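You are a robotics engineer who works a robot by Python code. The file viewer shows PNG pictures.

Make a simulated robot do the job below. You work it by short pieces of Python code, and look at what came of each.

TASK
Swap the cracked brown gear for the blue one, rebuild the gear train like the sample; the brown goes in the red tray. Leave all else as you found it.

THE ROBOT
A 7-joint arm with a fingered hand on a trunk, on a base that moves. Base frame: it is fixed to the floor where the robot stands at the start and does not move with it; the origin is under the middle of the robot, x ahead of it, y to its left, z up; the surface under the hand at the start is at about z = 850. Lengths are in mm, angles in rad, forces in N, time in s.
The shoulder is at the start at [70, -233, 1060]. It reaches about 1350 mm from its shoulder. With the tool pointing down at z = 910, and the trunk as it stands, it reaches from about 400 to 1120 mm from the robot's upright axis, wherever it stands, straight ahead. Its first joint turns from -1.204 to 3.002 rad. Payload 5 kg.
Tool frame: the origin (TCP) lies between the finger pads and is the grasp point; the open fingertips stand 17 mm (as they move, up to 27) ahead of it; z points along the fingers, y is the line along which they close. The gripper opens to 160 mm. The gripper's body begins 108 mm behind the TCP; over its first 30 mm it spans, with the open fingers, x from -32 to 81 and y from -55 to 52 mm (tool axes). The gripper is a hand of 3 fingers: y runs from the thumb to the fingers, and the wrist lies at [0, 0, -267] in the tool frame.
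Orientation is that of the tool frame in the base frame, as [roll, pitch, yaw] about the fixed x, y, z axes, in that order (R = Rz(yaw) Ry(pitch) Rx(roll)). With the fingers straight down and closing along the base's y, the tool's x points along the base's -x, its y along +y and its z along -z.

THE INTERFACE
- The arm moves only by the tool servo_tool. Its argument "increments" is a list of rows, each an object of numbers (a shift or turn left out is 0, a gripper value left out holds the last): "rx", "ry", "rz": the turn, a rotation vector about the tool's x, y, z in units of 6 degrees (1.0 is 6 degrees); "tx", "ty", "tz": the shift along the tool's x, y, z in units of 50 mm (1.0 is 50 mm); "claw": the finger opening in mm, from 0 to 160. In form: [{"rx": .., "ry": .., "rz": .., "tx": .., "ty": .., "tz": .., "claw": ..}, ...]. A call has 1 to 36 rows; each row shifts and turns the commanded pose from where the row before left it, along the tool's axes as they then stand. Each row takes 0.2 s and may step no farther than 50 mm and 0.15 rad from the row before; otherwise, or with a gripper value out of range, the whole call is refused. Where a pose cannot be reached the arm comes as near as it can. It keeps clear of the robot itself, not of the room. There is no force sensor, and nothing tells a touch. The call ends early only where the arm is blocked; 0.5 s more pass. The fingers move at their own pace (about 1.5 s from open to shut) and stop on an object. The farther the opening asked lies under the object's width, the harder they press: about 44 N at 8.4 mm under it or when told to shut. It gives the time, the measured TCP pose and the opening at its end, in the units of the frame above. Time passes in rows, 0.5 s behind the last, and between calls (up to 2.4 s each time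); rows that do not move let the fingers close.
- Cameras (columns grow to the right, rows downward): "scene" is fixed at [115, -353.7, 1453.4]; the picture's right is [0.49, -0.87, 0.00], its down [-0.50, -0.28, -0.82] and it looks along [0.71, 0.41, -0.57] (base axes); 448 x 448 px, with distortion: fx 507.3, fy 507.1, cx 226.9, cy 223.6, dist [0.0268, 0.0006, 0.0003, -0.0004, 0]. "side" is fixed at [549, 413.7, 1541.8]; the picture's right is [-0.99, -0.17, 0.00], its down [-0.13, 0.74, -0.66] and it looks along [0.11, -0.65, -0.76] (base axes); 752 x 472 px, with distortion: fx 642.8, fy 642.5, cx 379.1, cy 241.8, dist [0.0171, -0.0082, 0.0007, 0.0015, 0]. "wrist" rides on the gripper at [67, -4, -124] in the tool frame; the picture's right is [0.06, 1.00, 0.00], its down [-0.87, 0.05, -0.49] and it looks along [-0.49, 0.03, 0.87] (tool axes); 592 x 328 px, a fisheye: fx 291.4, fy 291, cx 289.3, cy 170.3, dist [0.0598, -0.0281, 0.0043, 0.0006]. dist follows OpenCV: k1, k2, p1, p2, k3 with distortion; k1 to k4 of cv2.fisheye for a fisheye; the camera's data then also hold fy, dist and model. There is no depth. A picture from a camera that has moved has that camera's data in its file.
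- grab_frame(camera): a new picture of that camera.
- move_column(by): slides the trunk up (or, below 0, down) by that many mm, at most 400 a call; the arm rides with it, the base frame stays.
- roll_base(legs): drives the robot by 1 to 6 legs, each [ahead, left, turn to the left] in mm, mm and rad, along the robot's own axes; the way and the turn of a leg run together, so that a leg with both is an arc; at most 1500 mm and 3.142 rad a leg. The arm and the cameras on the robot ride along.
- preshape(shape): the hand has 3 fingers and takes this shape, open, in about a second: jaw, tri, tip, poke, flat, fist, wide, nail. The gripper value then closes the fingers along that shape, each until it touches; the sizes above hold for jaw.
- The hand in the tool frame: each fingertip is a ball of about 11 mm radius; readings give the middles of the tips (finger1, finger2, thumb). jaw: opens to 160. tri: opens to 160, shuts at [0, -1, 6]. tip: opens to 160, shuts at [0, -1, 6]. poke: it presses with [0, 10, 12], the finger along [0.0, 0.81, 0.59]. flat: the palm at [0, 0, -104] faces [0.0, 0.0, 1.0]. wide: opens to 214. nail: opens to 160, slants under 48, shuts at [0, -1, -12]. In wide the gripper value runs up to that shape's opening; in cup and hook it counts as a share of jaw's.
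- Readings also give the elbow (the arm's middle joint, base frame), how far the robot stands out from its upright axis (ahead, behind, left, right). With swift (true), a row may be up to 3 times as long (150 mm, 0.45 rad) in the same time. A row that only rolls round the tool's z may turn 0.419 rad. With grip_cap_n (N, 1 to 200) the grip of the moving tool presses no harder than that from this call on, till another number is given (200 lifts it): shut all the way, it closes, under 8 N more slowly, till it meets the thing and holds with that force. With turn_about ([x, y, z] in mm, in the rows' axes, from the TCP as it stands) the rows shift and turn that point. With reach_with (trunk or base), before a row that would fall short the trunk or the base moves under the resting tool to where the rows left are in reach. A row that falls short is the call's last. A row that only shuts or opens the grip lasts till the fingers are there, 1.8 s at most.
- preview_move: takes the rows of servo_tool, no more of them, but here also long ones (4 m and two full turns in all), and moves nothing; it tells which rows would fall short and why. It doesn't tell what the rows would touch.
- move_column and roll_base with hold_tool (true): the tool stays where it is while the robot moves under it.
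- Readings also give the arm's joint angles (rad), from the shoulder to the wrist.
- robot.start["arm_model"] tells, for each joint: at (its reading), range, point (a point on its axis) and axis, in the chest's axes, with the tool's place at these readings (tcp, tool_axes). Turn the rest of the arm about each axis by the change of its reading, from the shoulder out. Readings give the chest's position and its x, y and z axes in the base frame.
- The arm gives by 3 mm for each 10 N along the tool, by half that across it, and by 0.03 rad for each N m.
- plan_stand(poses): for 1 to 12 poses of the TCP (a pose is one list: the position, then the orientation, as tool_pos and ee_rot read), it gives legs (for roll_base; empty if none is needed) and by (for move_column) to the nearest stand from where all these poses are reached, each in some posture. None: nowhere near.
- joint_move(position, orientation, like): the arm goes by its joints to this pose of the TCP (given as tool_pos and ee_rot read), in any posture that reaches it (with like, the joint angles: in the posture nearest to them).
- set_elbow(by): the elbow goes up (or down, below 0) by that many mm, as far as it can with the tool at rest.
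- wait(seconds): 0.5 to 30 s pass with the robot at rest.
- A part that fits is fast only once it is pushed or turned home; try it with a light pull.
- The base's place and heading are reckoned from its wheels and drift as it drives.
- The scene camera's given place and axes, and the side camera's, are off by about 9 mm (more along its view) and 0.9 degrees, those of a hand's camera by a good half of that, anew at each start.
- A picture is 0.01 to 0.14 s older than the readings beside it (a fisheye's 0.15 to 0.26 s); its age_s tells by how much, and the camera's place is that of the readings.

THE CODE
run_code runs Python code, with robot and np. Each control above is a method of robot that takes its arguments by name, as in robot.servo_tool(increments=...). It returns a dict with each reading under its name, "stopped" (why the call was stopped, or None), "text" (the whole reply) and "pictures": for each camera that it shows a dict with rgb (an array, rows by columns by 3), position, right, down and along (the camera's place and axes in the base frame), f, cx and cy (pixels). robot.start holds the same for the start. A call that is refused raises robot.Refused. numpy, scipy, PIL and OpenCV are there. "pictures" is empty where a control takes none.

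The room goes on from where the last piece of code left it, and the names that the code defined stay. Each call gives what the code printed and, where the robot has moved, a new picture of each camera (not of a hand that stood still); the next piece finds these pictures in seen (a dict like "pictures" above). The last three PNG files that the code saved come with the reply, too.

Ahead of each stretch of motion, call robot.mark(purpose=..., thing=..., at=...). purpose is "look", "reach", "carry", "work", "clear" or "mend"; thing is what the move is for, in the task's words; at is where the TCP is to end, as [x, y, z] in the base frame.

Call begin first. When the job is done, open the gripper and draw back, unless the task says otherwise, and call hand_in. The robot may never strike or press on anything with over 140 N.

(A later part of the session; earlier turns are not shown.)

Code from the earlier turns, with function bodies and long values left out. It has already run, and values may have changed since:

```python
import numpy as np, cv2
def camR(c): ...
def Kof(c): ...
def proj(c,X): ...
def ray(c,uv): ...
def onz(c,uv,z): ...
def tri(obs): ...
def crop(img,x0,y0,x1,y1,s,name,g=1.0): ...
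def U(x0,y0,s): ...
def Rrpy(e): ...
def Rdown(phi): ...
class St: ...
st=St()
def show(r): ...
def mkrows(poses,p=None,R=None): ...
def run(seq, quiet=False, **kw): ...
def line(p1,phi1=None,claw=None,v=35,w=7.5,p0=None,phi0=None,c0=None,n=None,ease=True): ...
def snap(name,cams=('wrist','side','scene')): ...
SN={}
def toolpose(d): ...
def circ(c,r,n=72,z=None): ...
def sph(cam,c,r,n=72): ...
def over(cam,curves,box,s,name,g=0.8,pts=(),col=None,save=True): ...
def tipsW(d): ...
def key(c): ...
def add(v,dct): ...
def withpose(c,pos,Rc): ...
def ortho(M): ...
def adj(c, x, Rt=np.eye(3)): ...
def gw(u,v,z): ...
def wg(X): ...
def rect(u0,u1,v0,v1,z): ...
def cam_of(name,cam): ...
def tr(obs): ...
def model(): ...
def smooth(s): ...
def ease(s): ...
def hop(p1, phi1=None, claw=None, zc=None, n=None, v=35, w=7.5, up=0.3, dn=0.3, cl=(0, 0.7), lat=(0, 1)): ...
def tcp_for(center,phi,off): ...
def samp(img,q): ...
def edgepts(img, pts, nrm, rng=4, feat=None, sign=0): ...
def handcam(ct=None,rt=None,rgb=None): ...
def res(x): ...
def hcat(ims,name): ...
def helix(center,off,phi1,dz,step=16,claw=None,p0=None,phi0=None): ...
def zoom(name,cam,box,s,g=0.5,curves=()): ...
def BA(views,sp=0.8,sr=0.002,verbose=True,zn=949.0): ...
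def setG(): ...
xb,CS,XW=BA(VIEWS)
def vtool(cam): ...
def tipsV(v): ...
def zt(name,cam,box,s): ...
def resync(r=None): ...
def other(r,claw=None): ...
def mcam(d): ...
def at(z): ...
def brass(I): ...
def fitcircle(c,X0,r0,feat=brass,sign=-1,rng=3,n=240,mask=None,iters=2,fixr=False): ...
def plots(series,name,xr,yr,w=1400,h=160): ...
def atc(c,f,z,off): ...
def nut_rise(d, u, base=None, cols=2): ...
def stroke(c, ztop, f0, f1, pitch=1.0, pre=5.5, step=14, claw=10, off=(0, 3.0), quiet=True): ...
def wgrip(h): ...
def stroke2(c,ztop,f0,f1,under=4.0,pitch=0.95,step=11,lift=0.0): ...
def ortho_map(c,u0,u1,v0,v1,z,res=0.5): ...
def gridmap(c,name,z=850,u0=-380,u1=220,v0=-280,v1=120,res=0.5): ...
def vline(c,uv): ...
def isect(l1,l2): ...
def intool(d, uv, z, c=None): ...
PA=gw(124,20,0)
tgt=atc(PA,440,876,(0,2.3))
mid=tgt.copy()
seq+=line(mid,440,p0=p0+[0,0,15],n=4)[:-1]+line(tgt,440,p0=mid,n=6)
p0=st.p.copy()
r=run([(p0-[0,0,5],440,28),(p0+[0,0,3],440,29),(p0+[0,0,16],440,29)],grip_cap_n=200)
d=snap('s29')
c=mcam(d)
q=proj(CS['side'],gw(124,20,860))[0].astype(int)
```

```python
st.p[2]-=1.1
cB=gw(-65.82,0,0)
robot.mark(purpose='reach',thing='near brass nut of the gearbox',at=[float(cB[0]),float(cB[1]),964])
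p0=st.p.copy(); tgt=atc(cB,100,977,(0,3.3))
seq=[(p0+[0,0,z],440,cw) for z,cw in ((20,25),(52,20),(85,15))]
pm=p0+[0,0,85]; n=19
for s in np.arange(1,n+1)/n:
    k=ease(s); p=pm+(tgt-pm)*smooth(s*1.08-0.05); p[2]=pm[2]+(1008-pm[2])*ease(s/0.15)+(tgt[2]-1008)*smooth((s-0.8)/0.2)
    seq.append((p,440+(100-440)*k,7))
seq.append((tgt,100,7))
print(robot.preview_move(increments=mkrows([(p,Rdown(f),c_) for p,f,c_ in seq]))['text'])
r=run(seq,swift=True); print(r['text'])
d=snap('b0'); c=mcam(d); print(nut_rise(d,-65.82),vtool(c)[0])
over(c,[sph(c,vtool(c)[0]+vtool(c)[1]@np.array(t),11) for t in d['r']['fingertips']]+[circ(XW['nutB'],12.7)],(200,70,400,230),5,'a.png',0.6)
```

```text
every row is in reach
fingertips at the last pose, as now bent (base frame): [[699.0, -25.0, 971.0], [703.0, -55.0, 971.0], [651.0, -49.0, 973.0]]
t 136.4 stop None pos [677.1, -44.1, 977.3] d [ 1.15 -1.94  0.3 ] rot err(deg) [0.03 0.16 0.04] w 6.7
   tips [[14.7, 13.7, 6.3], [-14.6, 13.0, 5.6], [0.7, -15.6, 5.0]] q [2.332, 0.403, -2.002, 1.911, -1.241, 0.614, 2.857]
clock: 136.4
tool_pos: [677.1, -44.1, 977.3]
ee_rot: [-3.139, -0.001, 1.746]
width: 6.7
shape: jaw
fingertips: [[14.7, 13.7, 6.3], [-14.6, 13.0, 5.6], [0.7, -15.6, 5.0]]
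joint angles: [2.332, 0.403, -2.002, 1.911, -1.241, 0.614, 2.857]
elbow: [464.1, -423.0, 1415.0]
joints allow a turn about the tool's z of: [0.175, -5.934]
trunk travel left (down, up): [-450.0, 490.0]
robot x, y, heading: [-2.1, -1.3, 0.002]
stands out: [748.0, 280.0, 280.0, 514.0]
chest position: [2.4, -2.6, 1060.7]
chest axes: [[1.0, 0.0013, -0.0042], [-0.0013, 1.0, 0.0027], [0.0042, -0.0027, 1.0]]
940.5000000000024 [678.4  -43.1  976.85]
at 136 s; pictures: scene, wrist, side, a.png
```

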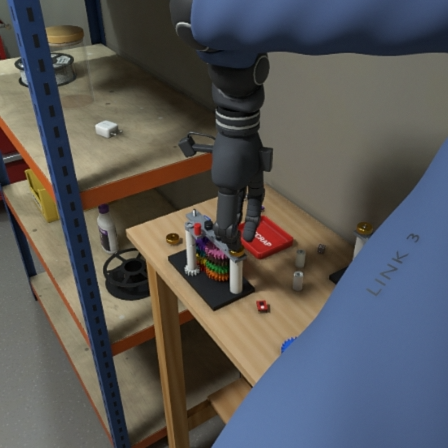

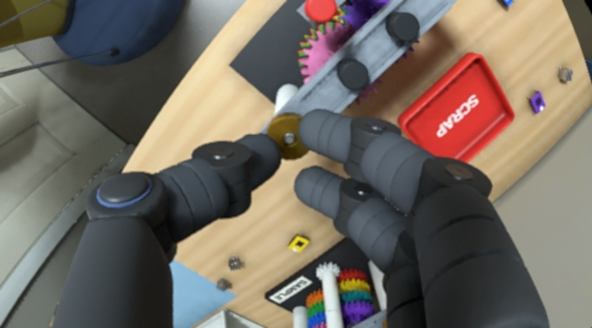

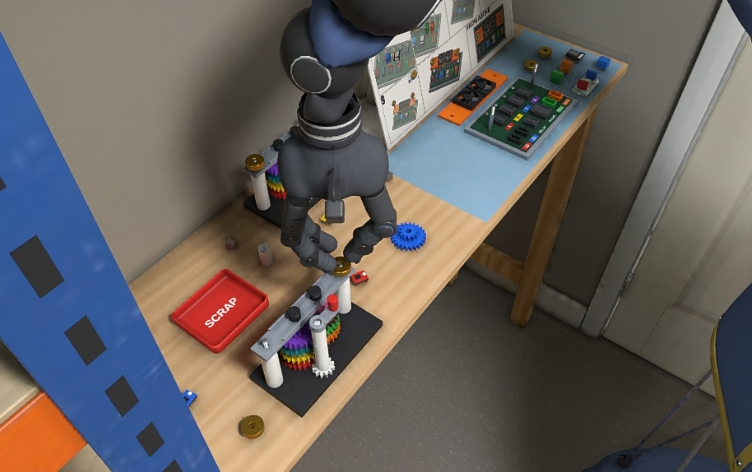

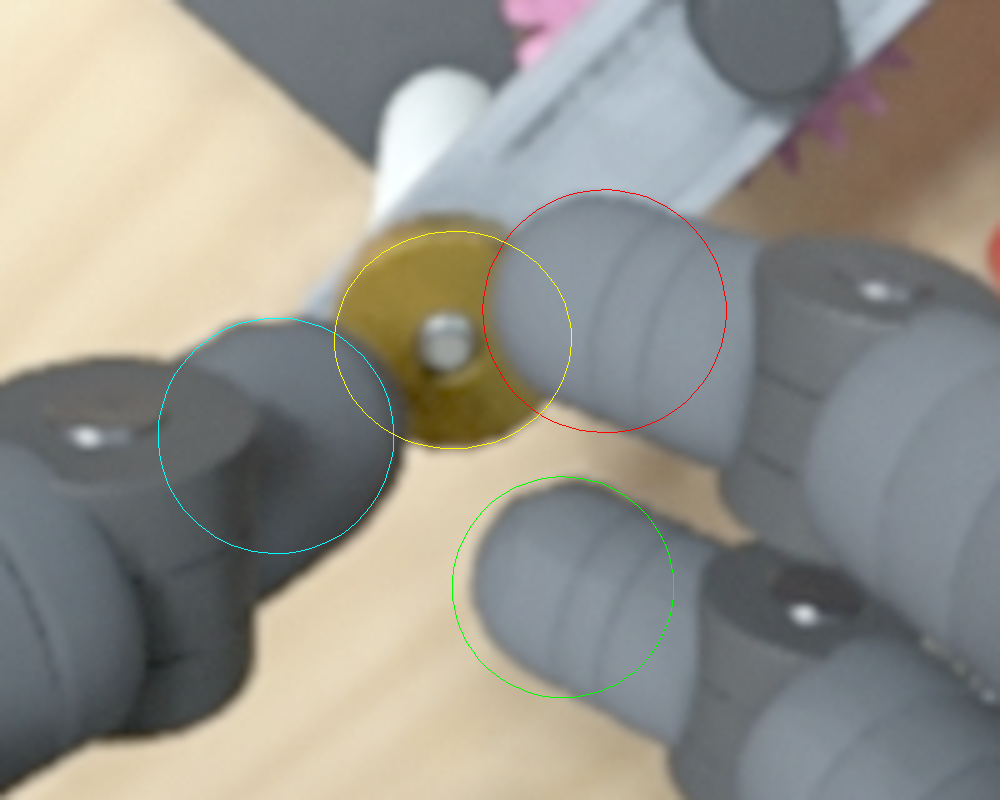

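```python
def recenter(d,uv,Xtrue,gain=1.0):
    # shift the bookkeeping of the commanded pose so that it agrees with where the picture puts the hand
    c=mcam(d); X=onz(c,uv,Xtrue[2]); pv=vtool(c)[0]+(np.array(Xtrue)-X)*[1,1,0]
    e=(pv-st.p)*[1,1,0]; st.p=st.p+gain*e; print('hand is off by',e); return e
recenter(SN['b0'],U(200,70,5)(447,344),XW['nutB'])
def stroke3(c,ztop,f0,f1,pitch=0.95,step=11,claw=7,off=(0,3.3),pre=4.5):
    zc=ztop+15.0; seq=[]; p0=st.p.copy(); zup=zc+8.5
    if p0[2]<zup-1: seq+=[(np.array([p0[0],p0[1],p0[2]+(zup-p0[2])*k]),st.phi,None) for k in (0.45,1.0)]
    if abs(f0-st.phi)>1:
        n=max(2,int(np.ceil(abs(f0-st.phi)/23*1.25)))
        for s in np.arange(1,n+1)/n:
            f=st.phi+(f0-st.phi)*ease(s); seq.append((atc(c,f,zup,off),f,claw))
    seq+=[(atc(c,f0,z,off),f0,claw) for z in (zup-1,zc+4,zc,zc-3,zc-pre)]
    r=run(seq,quiet=True,swift=True)
    if r['stopped']: return r
    print('pressed: d',np.array(r['tool_pos'])-st.p,r['tool_pos'][2],r['fingertips'])
    return run(helix(c,off,f1,pitch*(f1-f0)/360,step=step+0.9),swift=True)
robot.mark(purpose='work',thing='near brass nut of the gearbox',at=[float(cB[0]),float(cB[1]),964])
r=stroke3(cB,949,100,440)
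d=snap('b1'); print(nut_rise(d,-65.82)); c=mcam(d)
over(c,[sph(c,vtool(c)[0]+vtool(c)[1]@np.array(t),11) for t in d['r']['fingertips']]+[circ(XW['nutB']+[0,0,.9],12.7)],(225,90,365,230),5,'a.png',0.6)
hcat([zoom(n,'side',(320,245,362,290),12,0.7) for n in ['s0','b1']],'c.png')
```

```text
hand is off by [ 3.09 -0.76 -0.  ]
pressed: d [ 0.35 -1.04  8.  ] 967.5 [[15.3, 11.7, 5.5], [-14.1, 12.2, 4.8], [0.7, -15.6, 5.0]]
t 145.5 stop None pos [674.6, -42.3, 970.2] d [-1.35 -1.29  9.8 ] rot err(deg) [ 0.29 -1.31  0.04] w 6.4
   tips [[14.4, 14.3, 5.7], [-14.4, 15.3, 6.9], [0.7, -15.6, 5.0]] q [2.515, 0.307, -2.272, 1.96, -0.908, 0.674, -2.967]
941.6000000000026
at 146 s; pictures: scene, wrist, side, a.png, c.png
```

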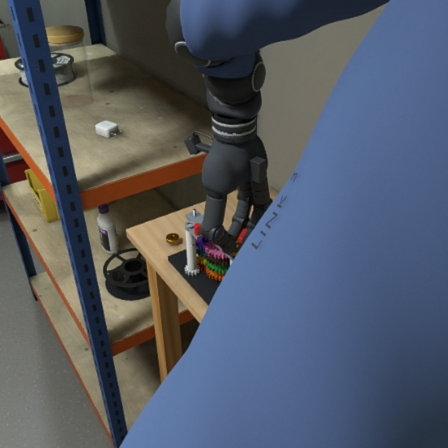

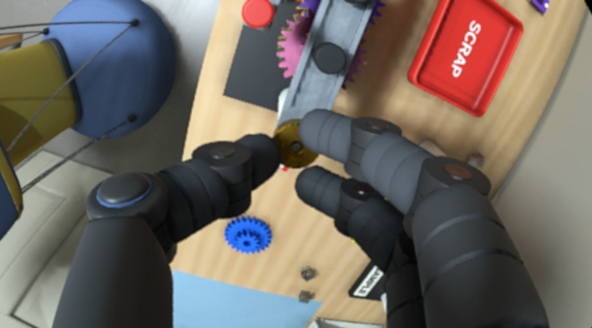

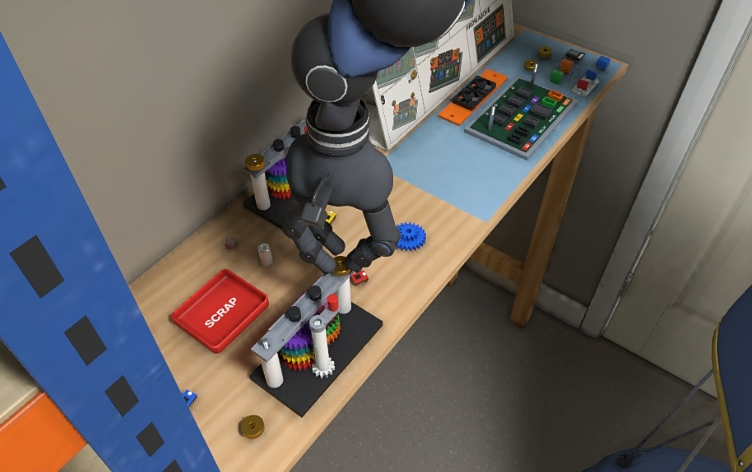

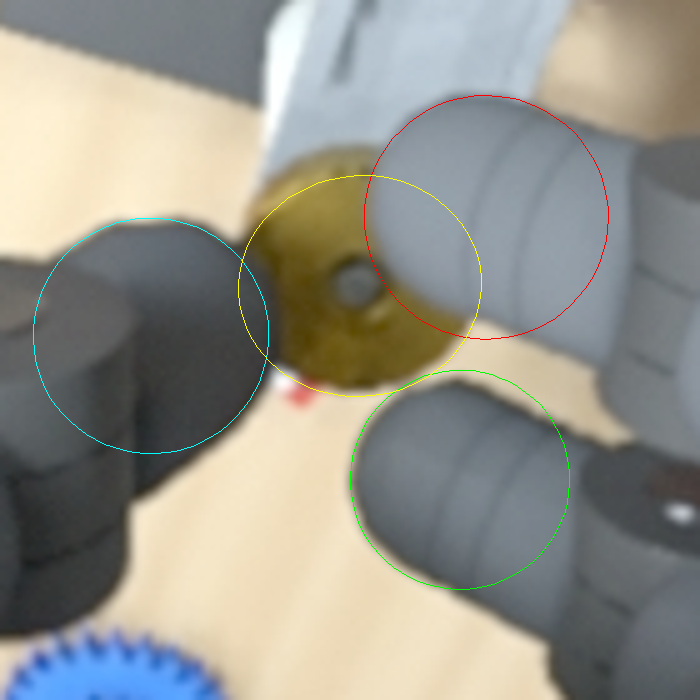

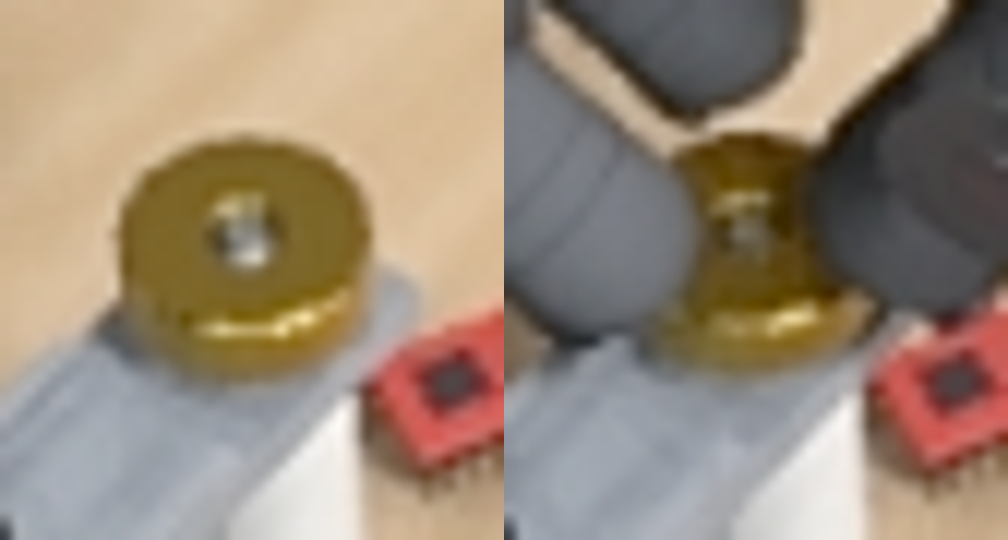

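```python
e_prev=941.5; names=[]
for k in range(2,6):
    r=stroke3(cB,e_prev+8.5,100,438,claw=7.5,pre=3.8)
    d=snap('b%d'%k); e=nut_rise(d,-65.82); print('edge',round(e,1)); names.append('b%d'%k)
    if r['stopped'] or not 0.4<e-e_prev<1.6 or e>944.45: break
    e_prev=e
hcat([zoom(n,'side',(320,245,362,290),7,0.7) for n in names],'c.png')
hcat([zoom(n,'wrist',(255,105,335,205),4,0.6) for n in names],'a.png')
```

```text
pressed: d [-0.95 -0.04  6.4 ] 967.6 [[15.3, 14.4, 7.5], [-15.2, 12.7, 4.0], [0.7, -15.6, 5.0]]
t 158.9 stop None pos [671.9, -39.7, 972.6] d [-4.08  1.2  10.51] rot err(deg) [-0.38 -0.95  0.15] w 6.7
   tips [[15.3, 13.5, 6.4], [-14.3, 15.9, 7.1], [0.7, -15.6, 5.0]] q [2.539, 0.281, -2.306, 1.958, -0.869, 0.695, -2.922]
edge 942.2
pressed: d [-0.95 -0.34  7.  ] 968.9 [[15.3, 13.5, 6.4], [-14.3, 12.3, 4.3], [0.7, -15.6, 5.0]]
t 172.4 stop None pos [672.6, -39.9, 972.5] d [-3.38  1.    9.71] rot err(deg) [-0.48 -0.87 -0.3 ] w 6.3
   tips [[14.3, 12.5, 6.2], [-14.6, 15.2, 7.3], [0.7, -15.6, 5.0]] q [2.517, 0.293, -2.269, 1.951, -0.922, 0.688, -2.932]
edge 943.1
pressed: d [-0.55 -0.54  7.2 ] 970.0 [[14.9, 14.2, 5.2], [-15.0, 12.7, 4.1], [0.7, -15.6, 5.0]]
t 185.8 stop None pos [672.3, -39.2, 973.4] d [-3.68  1.7   9.71] rot err(deg) [-0.67 -0.94 -0.53] w 6.7
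   tips [[14.9, 14.2, 5.2], [-15.0, 16.1, 7.7], [0.7, -15.6, 5.0]] q [2.539, 0.276, -2.304, 1.955, -0.876, 0.698, -2.915]
edge 944.0
pressed: d [-2.85 -0.14  3.6 ] 967.3 [[14.9, 14.2, 5.2], [-15.0, 16.1, 7.7], [-0.1, -16.1, 4.8]]
t 199.2 stop None pos [674.1, -37.9, 964.0] d [-1.88  3.   -0.59] rot err(deg) [ 0.03 -0.69 -0.37] w 7.1
   tips [[14.7, 8.6, 5.8], [-14.8, 20.8, 8.1], [0.2, -17.9, 6.3]] q [2.506, 0.302, -2.265, 1.958, -0.916, 0.674, -2.925]
edge 943.8
at 199 s; pictures: scene, wrist, side, c.png, a.png
```

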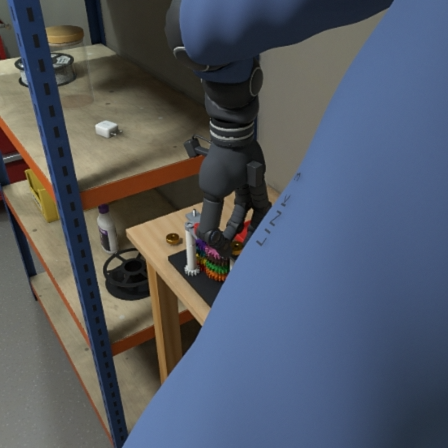

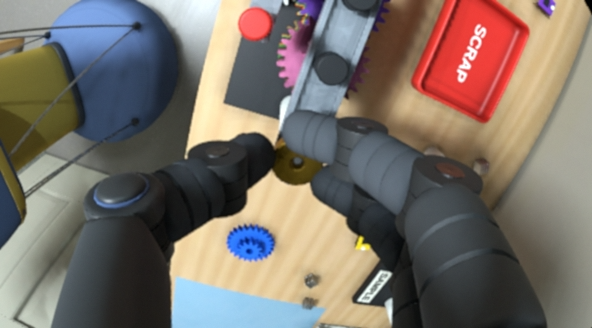

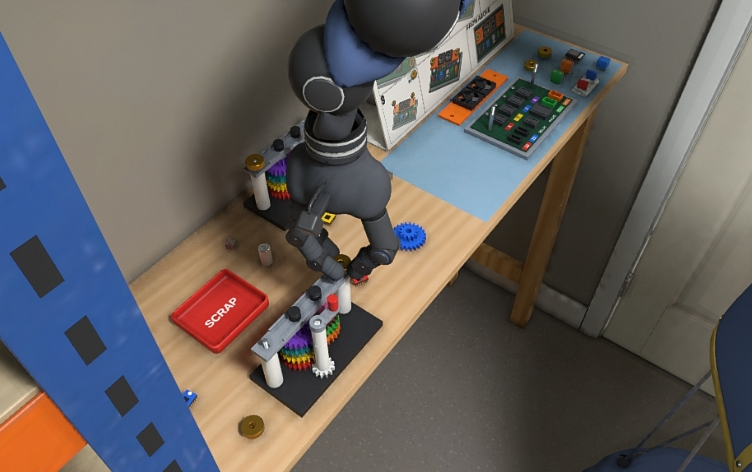

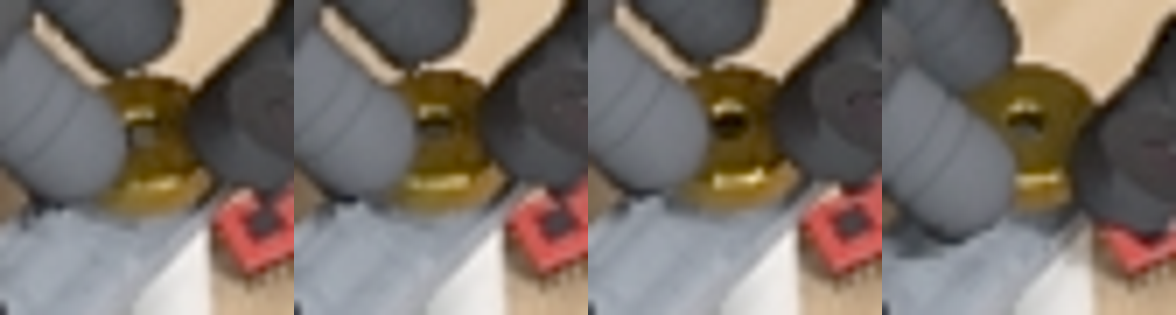

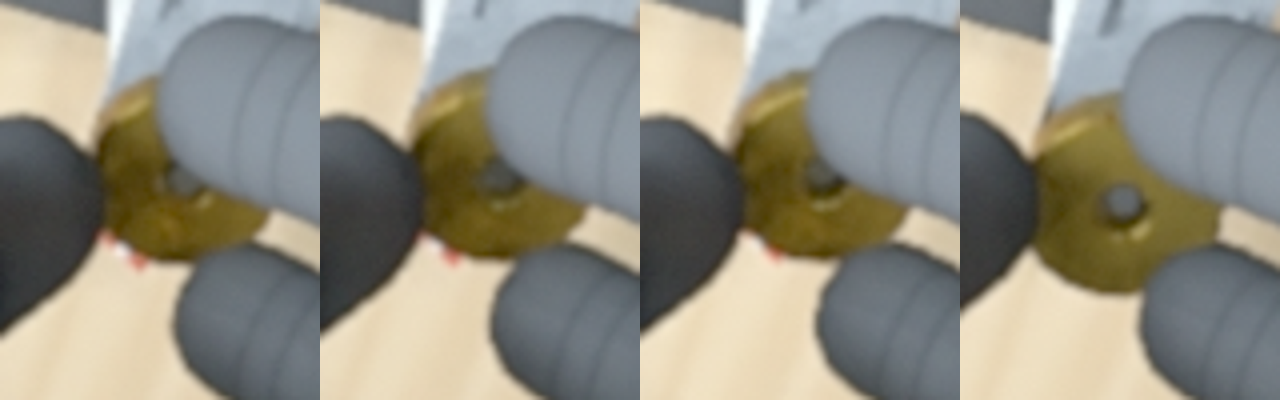

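```python
robot.mark(purpose='reach',thing='near brass nut of the gearbox',at=[float(cB[0]),float(cB[1]),958])
p0=st.p.copy()
seq=[(p0+[0,0,2],st.phi,29),(p0+[0,0,5],st.phi,29)]+[(atc(cB,f,970,(0,2.6)),f,29) for f in (432,424,416,411,410)]
r=run(seq); print(r['robot x, y, heading'])
d=snap('b6'); c=mcam(d); print(nut_rise(d,-65.82))
over(c,[sph(c,vtool(c)[0]+vtool(c)[1]@np.array(t),11) for t in d['r']['fingertips']]+[circ(XW['nutB']+[0,0,3.5],12.7)],(225,90,365,230),6,'a.png',0.6)
hcat([zoom(n,'side',(320,245,362,290),12,0.7) for n in ['s0','b6']],'c.png')
```

```text
t 201.3 stop None pos [672.9, -38.5, 965.5] d [-4.31  1.41 -4.5 ] rot err(deg) [ 0.15 -0.08  0.13] w 29.5
   tips [[14.9, 24.7, 5.9], [-15.0, 25.8, 6.3], [-0.7, -27.4, 5.1]] q [2.471, 0.326, -2.215, 1.951, -0.981, 0.672, -2.466]
[-2.0, -1.3, 0.002]
943.8000000000031
at 201 s; pictures: scene, wrist, side, a.png, c.png
```

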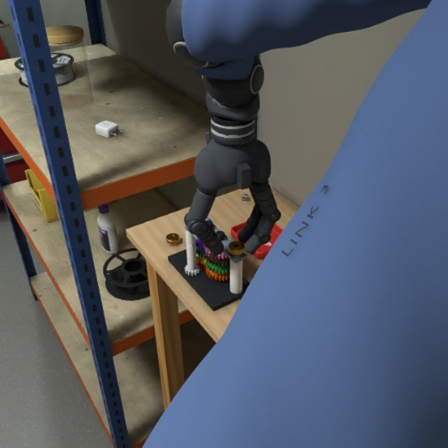

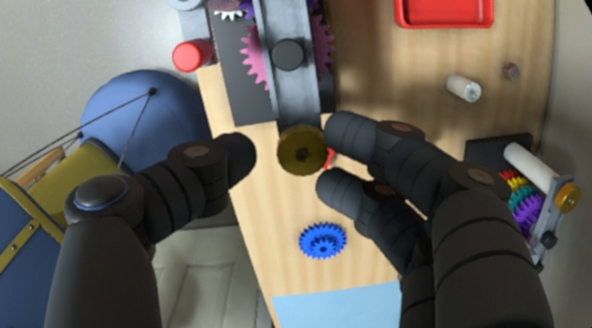

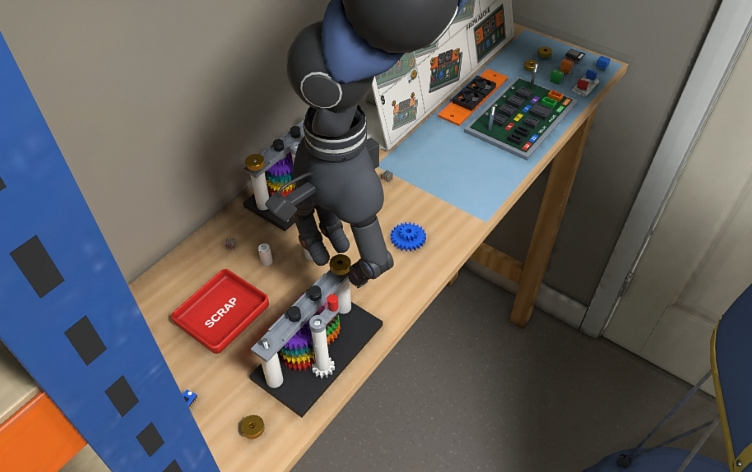

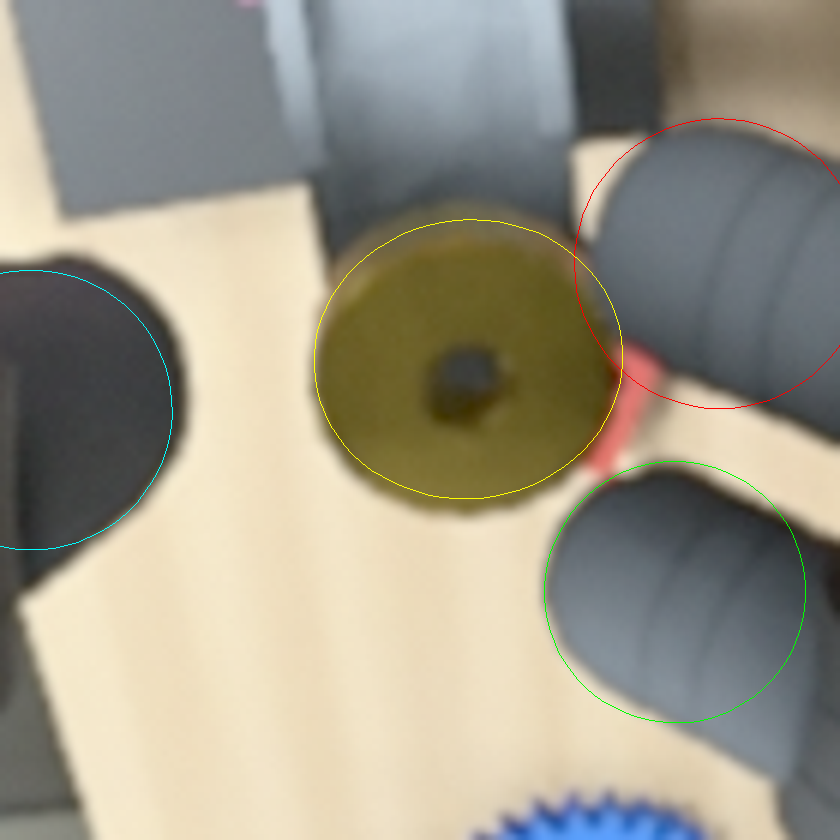

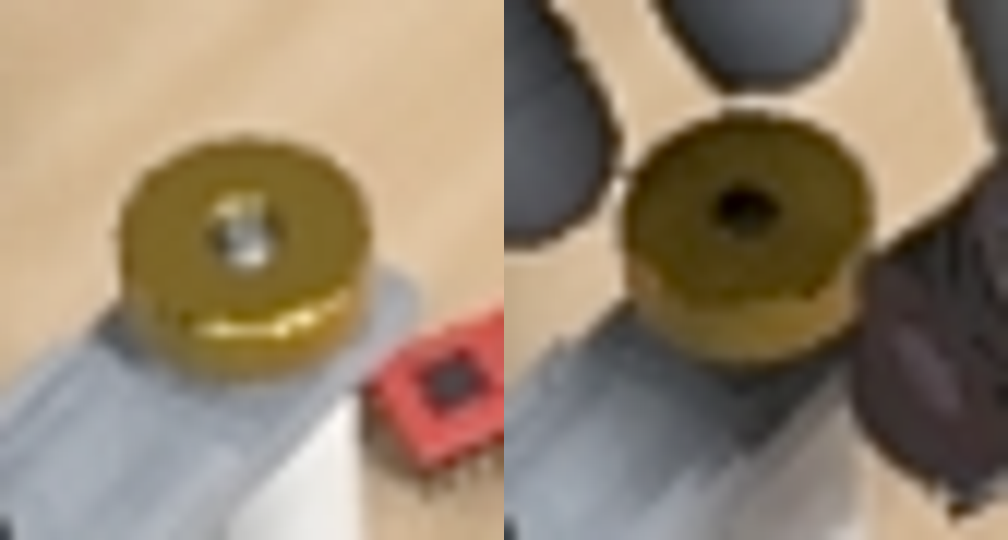

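```python
print(st.last['text'])
print(robot.preview_move(increments=[dict(tx=0)])['text'])
print([np.round(st.p+st.R@np.array(t),1) for t in st.last['fingertips']])
r=other(robot.wait(seconds=1.0))
d=snap('b7'); c=mcam(d); print(vtool(c)[0])
over(c,[circ(XW['nutB']+[0,0,3.5],12.7)],(225,90,365,230),6,'a.png',0.6)
```

```text
clock: 201.3
tool_pos: [672.9, -38.5, 965.5]
ee_rot: [-3.141, -0.003, 0.875]
width: 29.5
shape: jaw
fingertips: [[14.9, 24.7, 5.9], [-15.0, 25.8, 6.3], [-0.7, -27.4, 5.1]]
joint angles: [2.471, 0.326, -2.215, 1.951, -0.981, 0.672, -2.466]
elbow: [423.0, -381.6, 1471.3]
joints allow a turn about the tool's z of: [5.585, -0.524]
trunk travel left (down, up): [-450.0, 490.0]
robot x, y, heading: [-2.0, -1.3, 0.002]
stands out: [748.0, 280.0, 280.0, 479.0]
chest position: [3.8, -2.2, 1059.2]
chest axes: [[1.0, 0.0014, -0.004], [-0.0014, 1.0, 0.0026], [0.004, -0.0026, 1.0]]
every row is in reach
fingertips at the last pose, as now bent (base frame): [[702.0, -43.0, 960.0], [682.0, -66.0, 960.0], [652.0, -22.0, 960.0]]
[array([705.7, -44.4, 964.1]), array([687.3, -68. , 963.7]), array([655.8, -22.8, 964.9])]
t 202.3 stop None pos [673.0, -38.5, 965.5] d [-4.21  1.41 -4.5 ] rot err(deg) [ 0.15 -0.08  0.19] w 29.5
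   tips [[14.9, 24.7, 5.9], [-15.0, 25.8, 6.3], [-0.7, -27.4, 5.1]] q [2.473, 0.326, -2.215, 1.951, -0.981, 0.672, -2.466]
[672.78 -38.19 965.69]
at 202 s; pictures: scene, wrist, side, a.png
```

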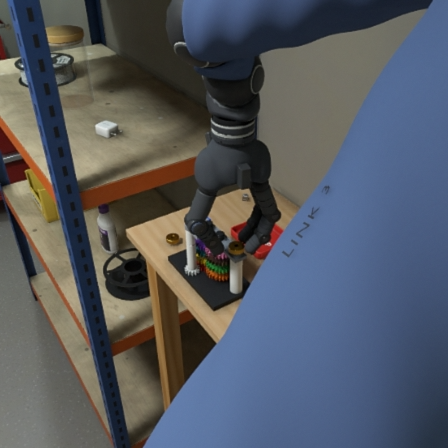

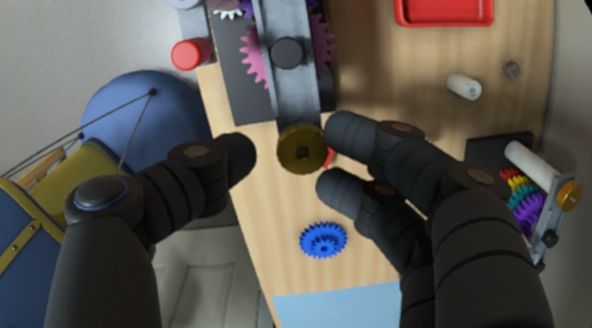

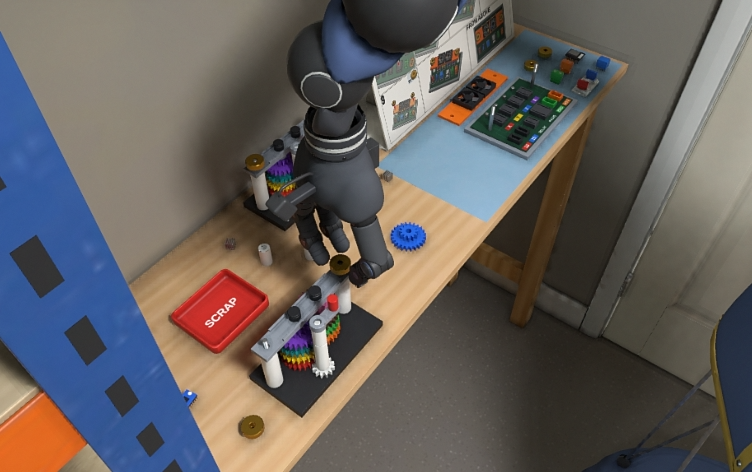

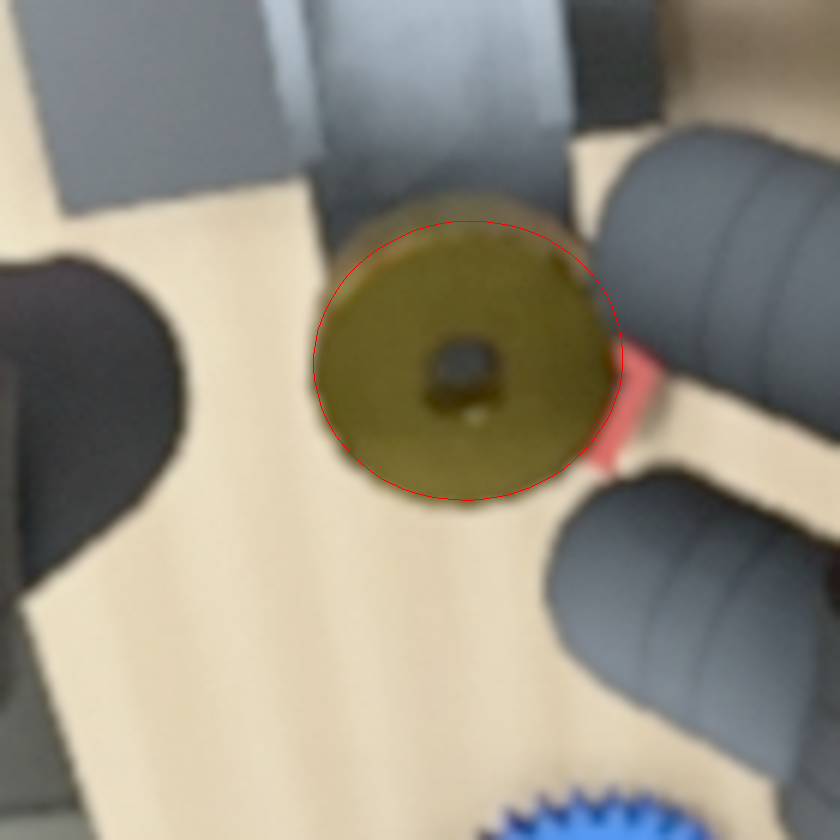

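```python
import re,ast
def prev_tips(rows):
    t=robot.preview_move(increments=rows)['text']
    m=re.search(r'\(base frame\): (\[\[.*\]\])',t); return np.array(ast.literal_eval(m.group(1))),t
def prev_fine(rows,N=8):
    # sub-mm by dithering a last small shift
    out=[]
    rng=np.random.default_rng(0)
    for i in range(N):
        k=(i+.5)/N-.5; dv=np.array([k,k,k])
        out.append((prev_tips(rows+[dict(zip(('tx','ty','tz'),(Rend.T@dv/50).tolist()))])[0]-dv))
    return np.mean(out,0)
Rend=st.R
T0=prev_fine([]); print(T0, T0-np.array([st.p+st.R@np.array(t) for t in st.last['fingertips']]))
T1=prev_fine([dict(tz=0.00045)]*35); print('35 tiny steps (0.79 expected)',(T1-T0).mean(0))
seq=helix(st.p+st.R@np.array([0,3.3,0]),(0,3.3),st.phi-300,0.9,step=11)
Rend=Rdown(seq[-1][1]); rows=mkrows([(p,Rdown(f),c_) for p,f,c_ in seq]); print(len(rows))
T2=prev_fine(rows); tl=(T0-st.p)@st.R
off=(T0-np.array([st.p+st.R@np.array(t) for t in st.last['fingertips']])).mean(0)
print((T2-np.array([seq[-1][0]+off+Rend@np.array(t) for t in st.last['fingertips']])))
```

```text
[[701.62 -43.38 959.75]
 [682.5  -66.38 959.62]
 [652.12 -21.5  960.5 ]] [[-4.09  1.   -4.35]
 [-4.83  1.61 -4.08]
 [-3.65  1.34 -4.4 ]]
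35 tiny steps (0.79 expected) [0. 0. 0.]
35
[[-0.44  0.02 -1.1 ]
 [-1.32 -0.38 -0.58]
 [-0.44  0.5  -1.02]]
at 202 s; pictures: scene, wrist, side
```

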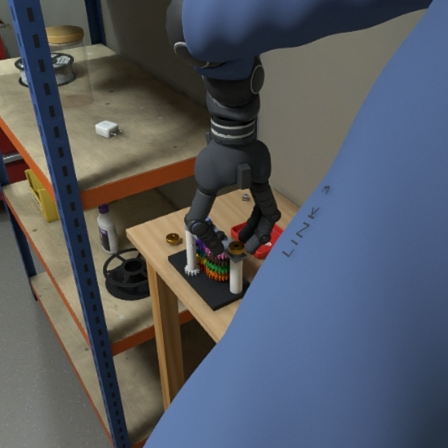

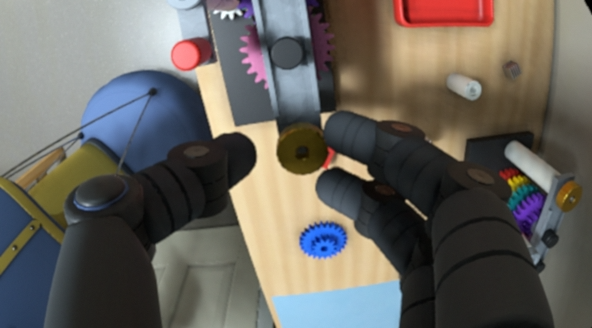

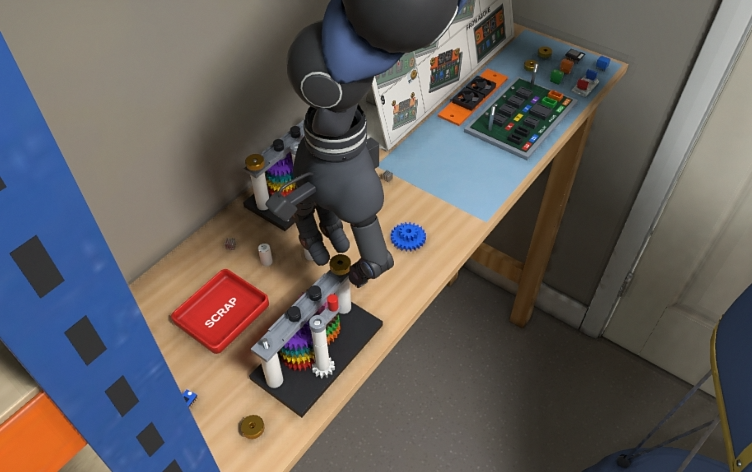

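```python
Rend=st.R
for v in (0.0007,0.0014,0.003,0.0049,0.0051,0.008,0.0149,0.0234,0.1234):
    T1=prev_fine([dict(tz=v)]*35,4); print(v,'expected',round(35*50*v,2),'got',round(-(T1-T0).mean(0)[2],2))
for v in (0.0014,0.0049,0.008,0.0149):
    T1=prev_fine([dict(tz=v,tx=0.1*(-1)**i) for i in range(34)],4); print('with other shift',v,'expected',round(34*50*v,2),'got',round(-(T1-T0).mean(0)[2],2))
for v in (0.004,0.014,0.054):
    T1=prev_fine([dict(rx=v)]*35,4); print('rx',v,'expected dz',round(35*np.radians(6*v)*52,2),'got',round((T1-T0)[2,2]-(T1-T0)[:2,2].mean(),2))
```

```text
0.0007 expected 1.23 got -0.04
0.0014 expected 2.45 got 3.46
0.003 expected 5.25 got 3.46
0.0049 expected 8.57 got 6.96
0.0051 expected 8.93 got 10.46
0.008 expected 14.0 got 13.96
0.0149 expected 26.07 got 24.46
0.0234 expected 40.95 got 41.96
0.1234 expected 215.95 got 216.96
with other shift 0.0014 expected 2.38 got 3.46
with other shift 0.0049 expected 8.33 got 6.79
with other shift 0.008 expected 13.6 got 13.62
with other shift 0.0149 expected 25.33 got 23.79
rx 0.004 expected dz 0.76 got 0.56
rx 0.014 expected dz 2.67 got 2.44
rx 0.054 expected dz 10.29 got 9.94
at 202 s; pictures: scene, wrist, side
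```

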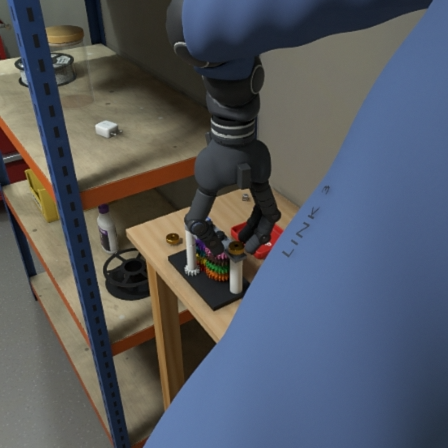

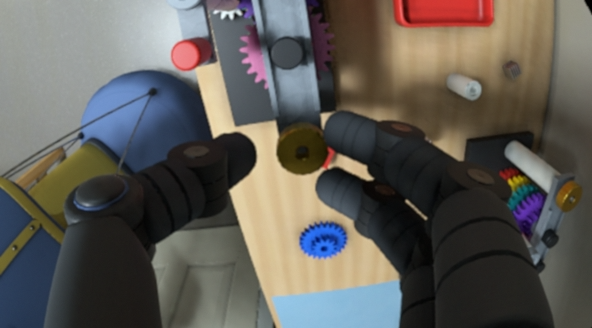

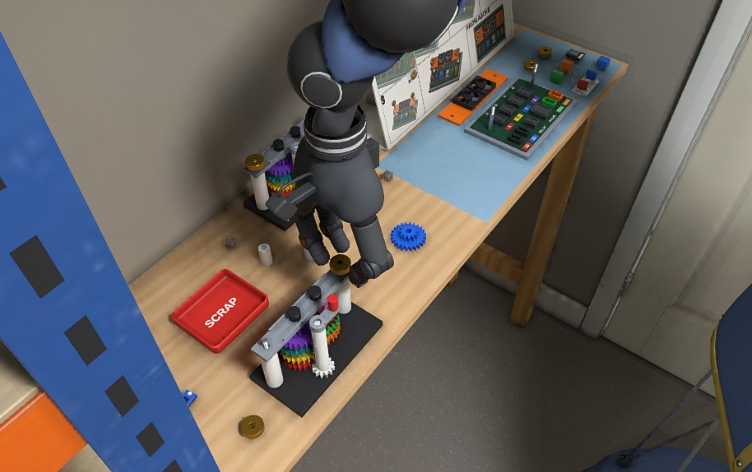

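```python
def run(seq,quiet=False,**kw):
    out=None
    for i in range(0,len(seq),36):
        ch=seq[i:i+36]; poses=[]; p=st.p.copy(); f=st.phi
        for p1,f1,c_ in ch:
            p=p+np.round((np.array(p1,float)-p)*10)/10; f=f+np.degrees(np.round(np.radians(f1-f),3))
            poses.append((p.copy(),Rdown(f),None if c_ is None else round(float(c_),1)))
        out=robot.servo_tool(increments=mkrows(poses),**kw)
        st.p,st.R,st.phi=poses[-1][0].copy(),poses[-1][1],f
        for _,_,c_ in ch:
            if c_ is not None: st.claw=c_
        st.last=out
        if not quiet or out['stopped']: show(out)
        if out['stopped'] or 'fell short' in out['text'] or 'falls short' in out['text']: print(out['text']); break
    return out
st.p[2]=965.6
recenter(SN['b7'],U(225,90,6)(464,369),XW['nutB']+[0,0,3.4])
OFFN=(0,2.5)
t1=atc(cB,410,962,OFFN); t2=atc(cB,410,958.0,OFFN)
r=run([(t1,410,27),(t2,410,27),(t2,410,16.5)],grip_cap_n=12)
PB=gw(-124,42,0)
robot.mark(purpose='carry',thing='near brass nut of the gearbox',at=[float(PB[0]),float(PB[1]),869])
r=run([(t2+[0,0,k],st.phi,None) for k in (1.5,4,7)])
d=snap('b8'); print(nut_rise(d,-65.82)); c=mcam(d)
over(c,[sph(c,vtool(c)[0]+vtool(c)[1]@np.array(t),11) for t in d['r']['fingertips']],(225,90,365,230),5,'a.png',0.6)
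hcat([zoom(n,'side',(318,238,364,290),10,0.7) for n in ['b7','b8']],'c.png')
```

```text
hand is off by [-3.95  1.76  0.  ]
t 204.0 stop None pos [676.3, -39.8, 956.4] d [-0.96  0.15 -1.6 ] rot err(deg) [ 0.15 -0.08  0.19] w 18.9
   tips [[15.6, 17.0, 4.2], [-14.9, 18.8, 5.4], [-0.2, -17.9, 4.5]] q [2.461, 0.325, -2.22, 1.948, -0.977, 0.66, -2.47]
t 205.1 stop None pos [677.4, -40.0, 964.3] d [ 0.14 -0.05 -0.7 ] rot err(deg) [ 0.24 -0.16  0.13] w 18.1
   tips [[15.4, 13.9, 3.9], [-15.2, 16.7, 4.5], [-0.5, -16.6, 3.1]] q [2.468, 0.326, -2.218, 1.941, -0.981, 0.67, -2.475]
943.400000000003
at 205 s; pictures: scene, wrist, side, a.png, c.png
```

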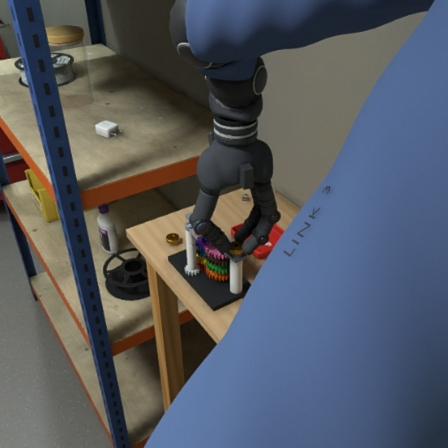

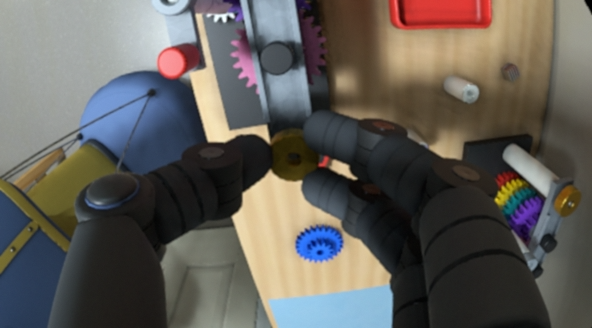

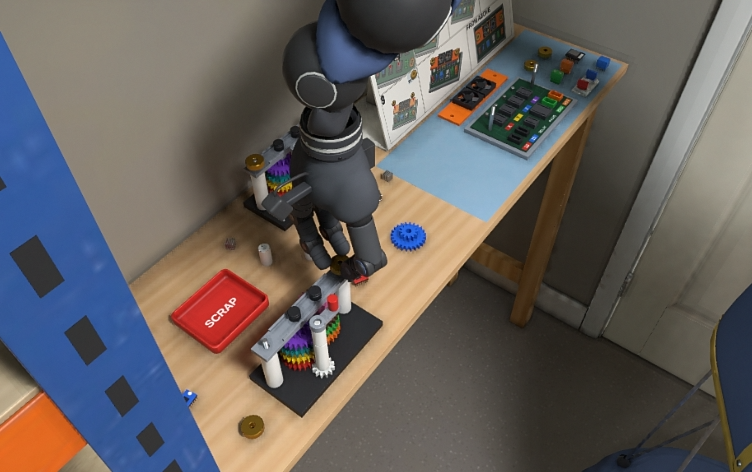

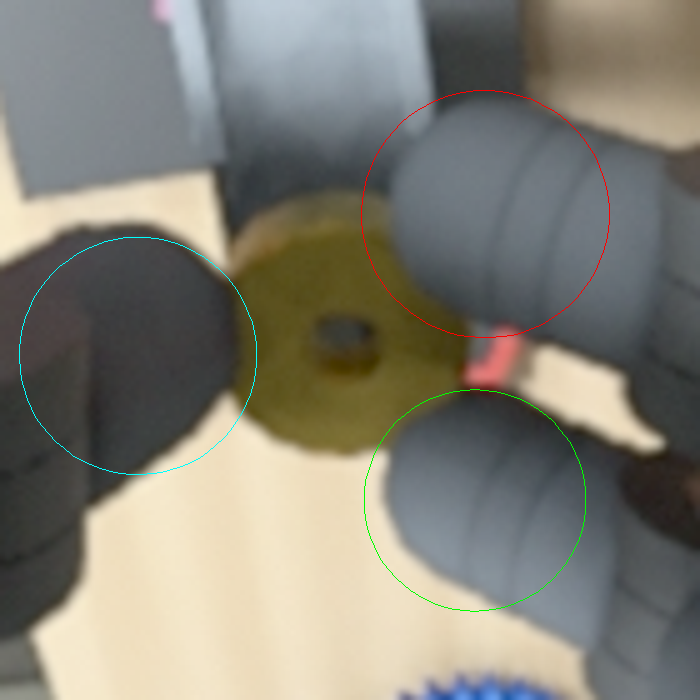

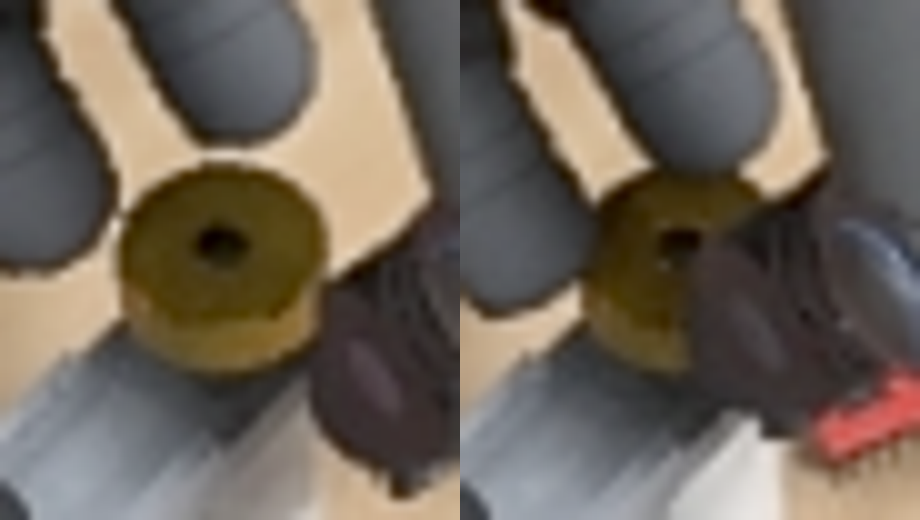

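```python
robot.mark(purpose='work',thing='near brass nut of the gearbox',at=[float(cB[0]),float(cB[1]),968])
p0=st.p.copy()
r=run([(p0+[0,0,2],st.phi,22),(p0+[0,0,8],st.phi,22),(p0+[0,0,11],st.phi-4,18)],grip_cap_n=200,quiet=True)
r=stroke3(cB,952.4,100,425,claw=8.5,pre=4.5,off=(0,3.2))
d=snap('b9'); print(nut_rise(d,-65.82))
p0=st.p.copy()
r=run([(p0+[0,0,3],st.phi,20),(atc(cB,421,969,OFFN),421,29),(atc(cB,414,969,OFFN),414,29),(atc(cB,410,968,OFFN),410,29),(atc(cB,410,966,OFFN),410,29)])
d=snap('b10'); c=mcam(d); print(nut_rise(d,-65.82))
over(c,[circ(XW['nutB']+[0,0,4],12.7)],(225,90,365,230),6,'a.png',0.6)
hcat([zoom(n,'side',(318,238,364,290),9,0.7) for n in ['b7','b9','b10']],'c.png')
```

```text
pressed: d [ 0.84 -1.05  4.8 ] 967.7 [[14.7, 15.2, 6.3], [-15.0, 15.0, 5.6], [0.5, -15.4, 3.9]]
t 218.5 stop None pos [675.8, -41.7, 966.9] d [-0.46 -1.45  3.1 ] rot err(deg) [-0.11 -0.37  0.13] w 8.3
   tips [[14.7, 15.2, 6.3], [-15.0, 15.0, 5.6], [-0.7, -15.5, 4.3]] q [2.517, 0.293, -2.286, 1.95, -0.897, 0.691, -2.71]
943.9000000000032
t 220.0 stop None pos [677.6, -41.5, 966.0] d [ 0.34 -1.55 -0.  ] rot err(deg) [0.02 0.03 0.42] w 30.2
   tips [[15.6, 25.0, 5.7], [-14.7, 25.4, 5.5], [0.3, -27.6, 5.0]] q [2.492, 0.309, -2.253, 1.944, -0.941, 0.684, -2.47]
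943.7000000000031
at 220 s; pictures: scene, wrist, side, a.png, c.png
```

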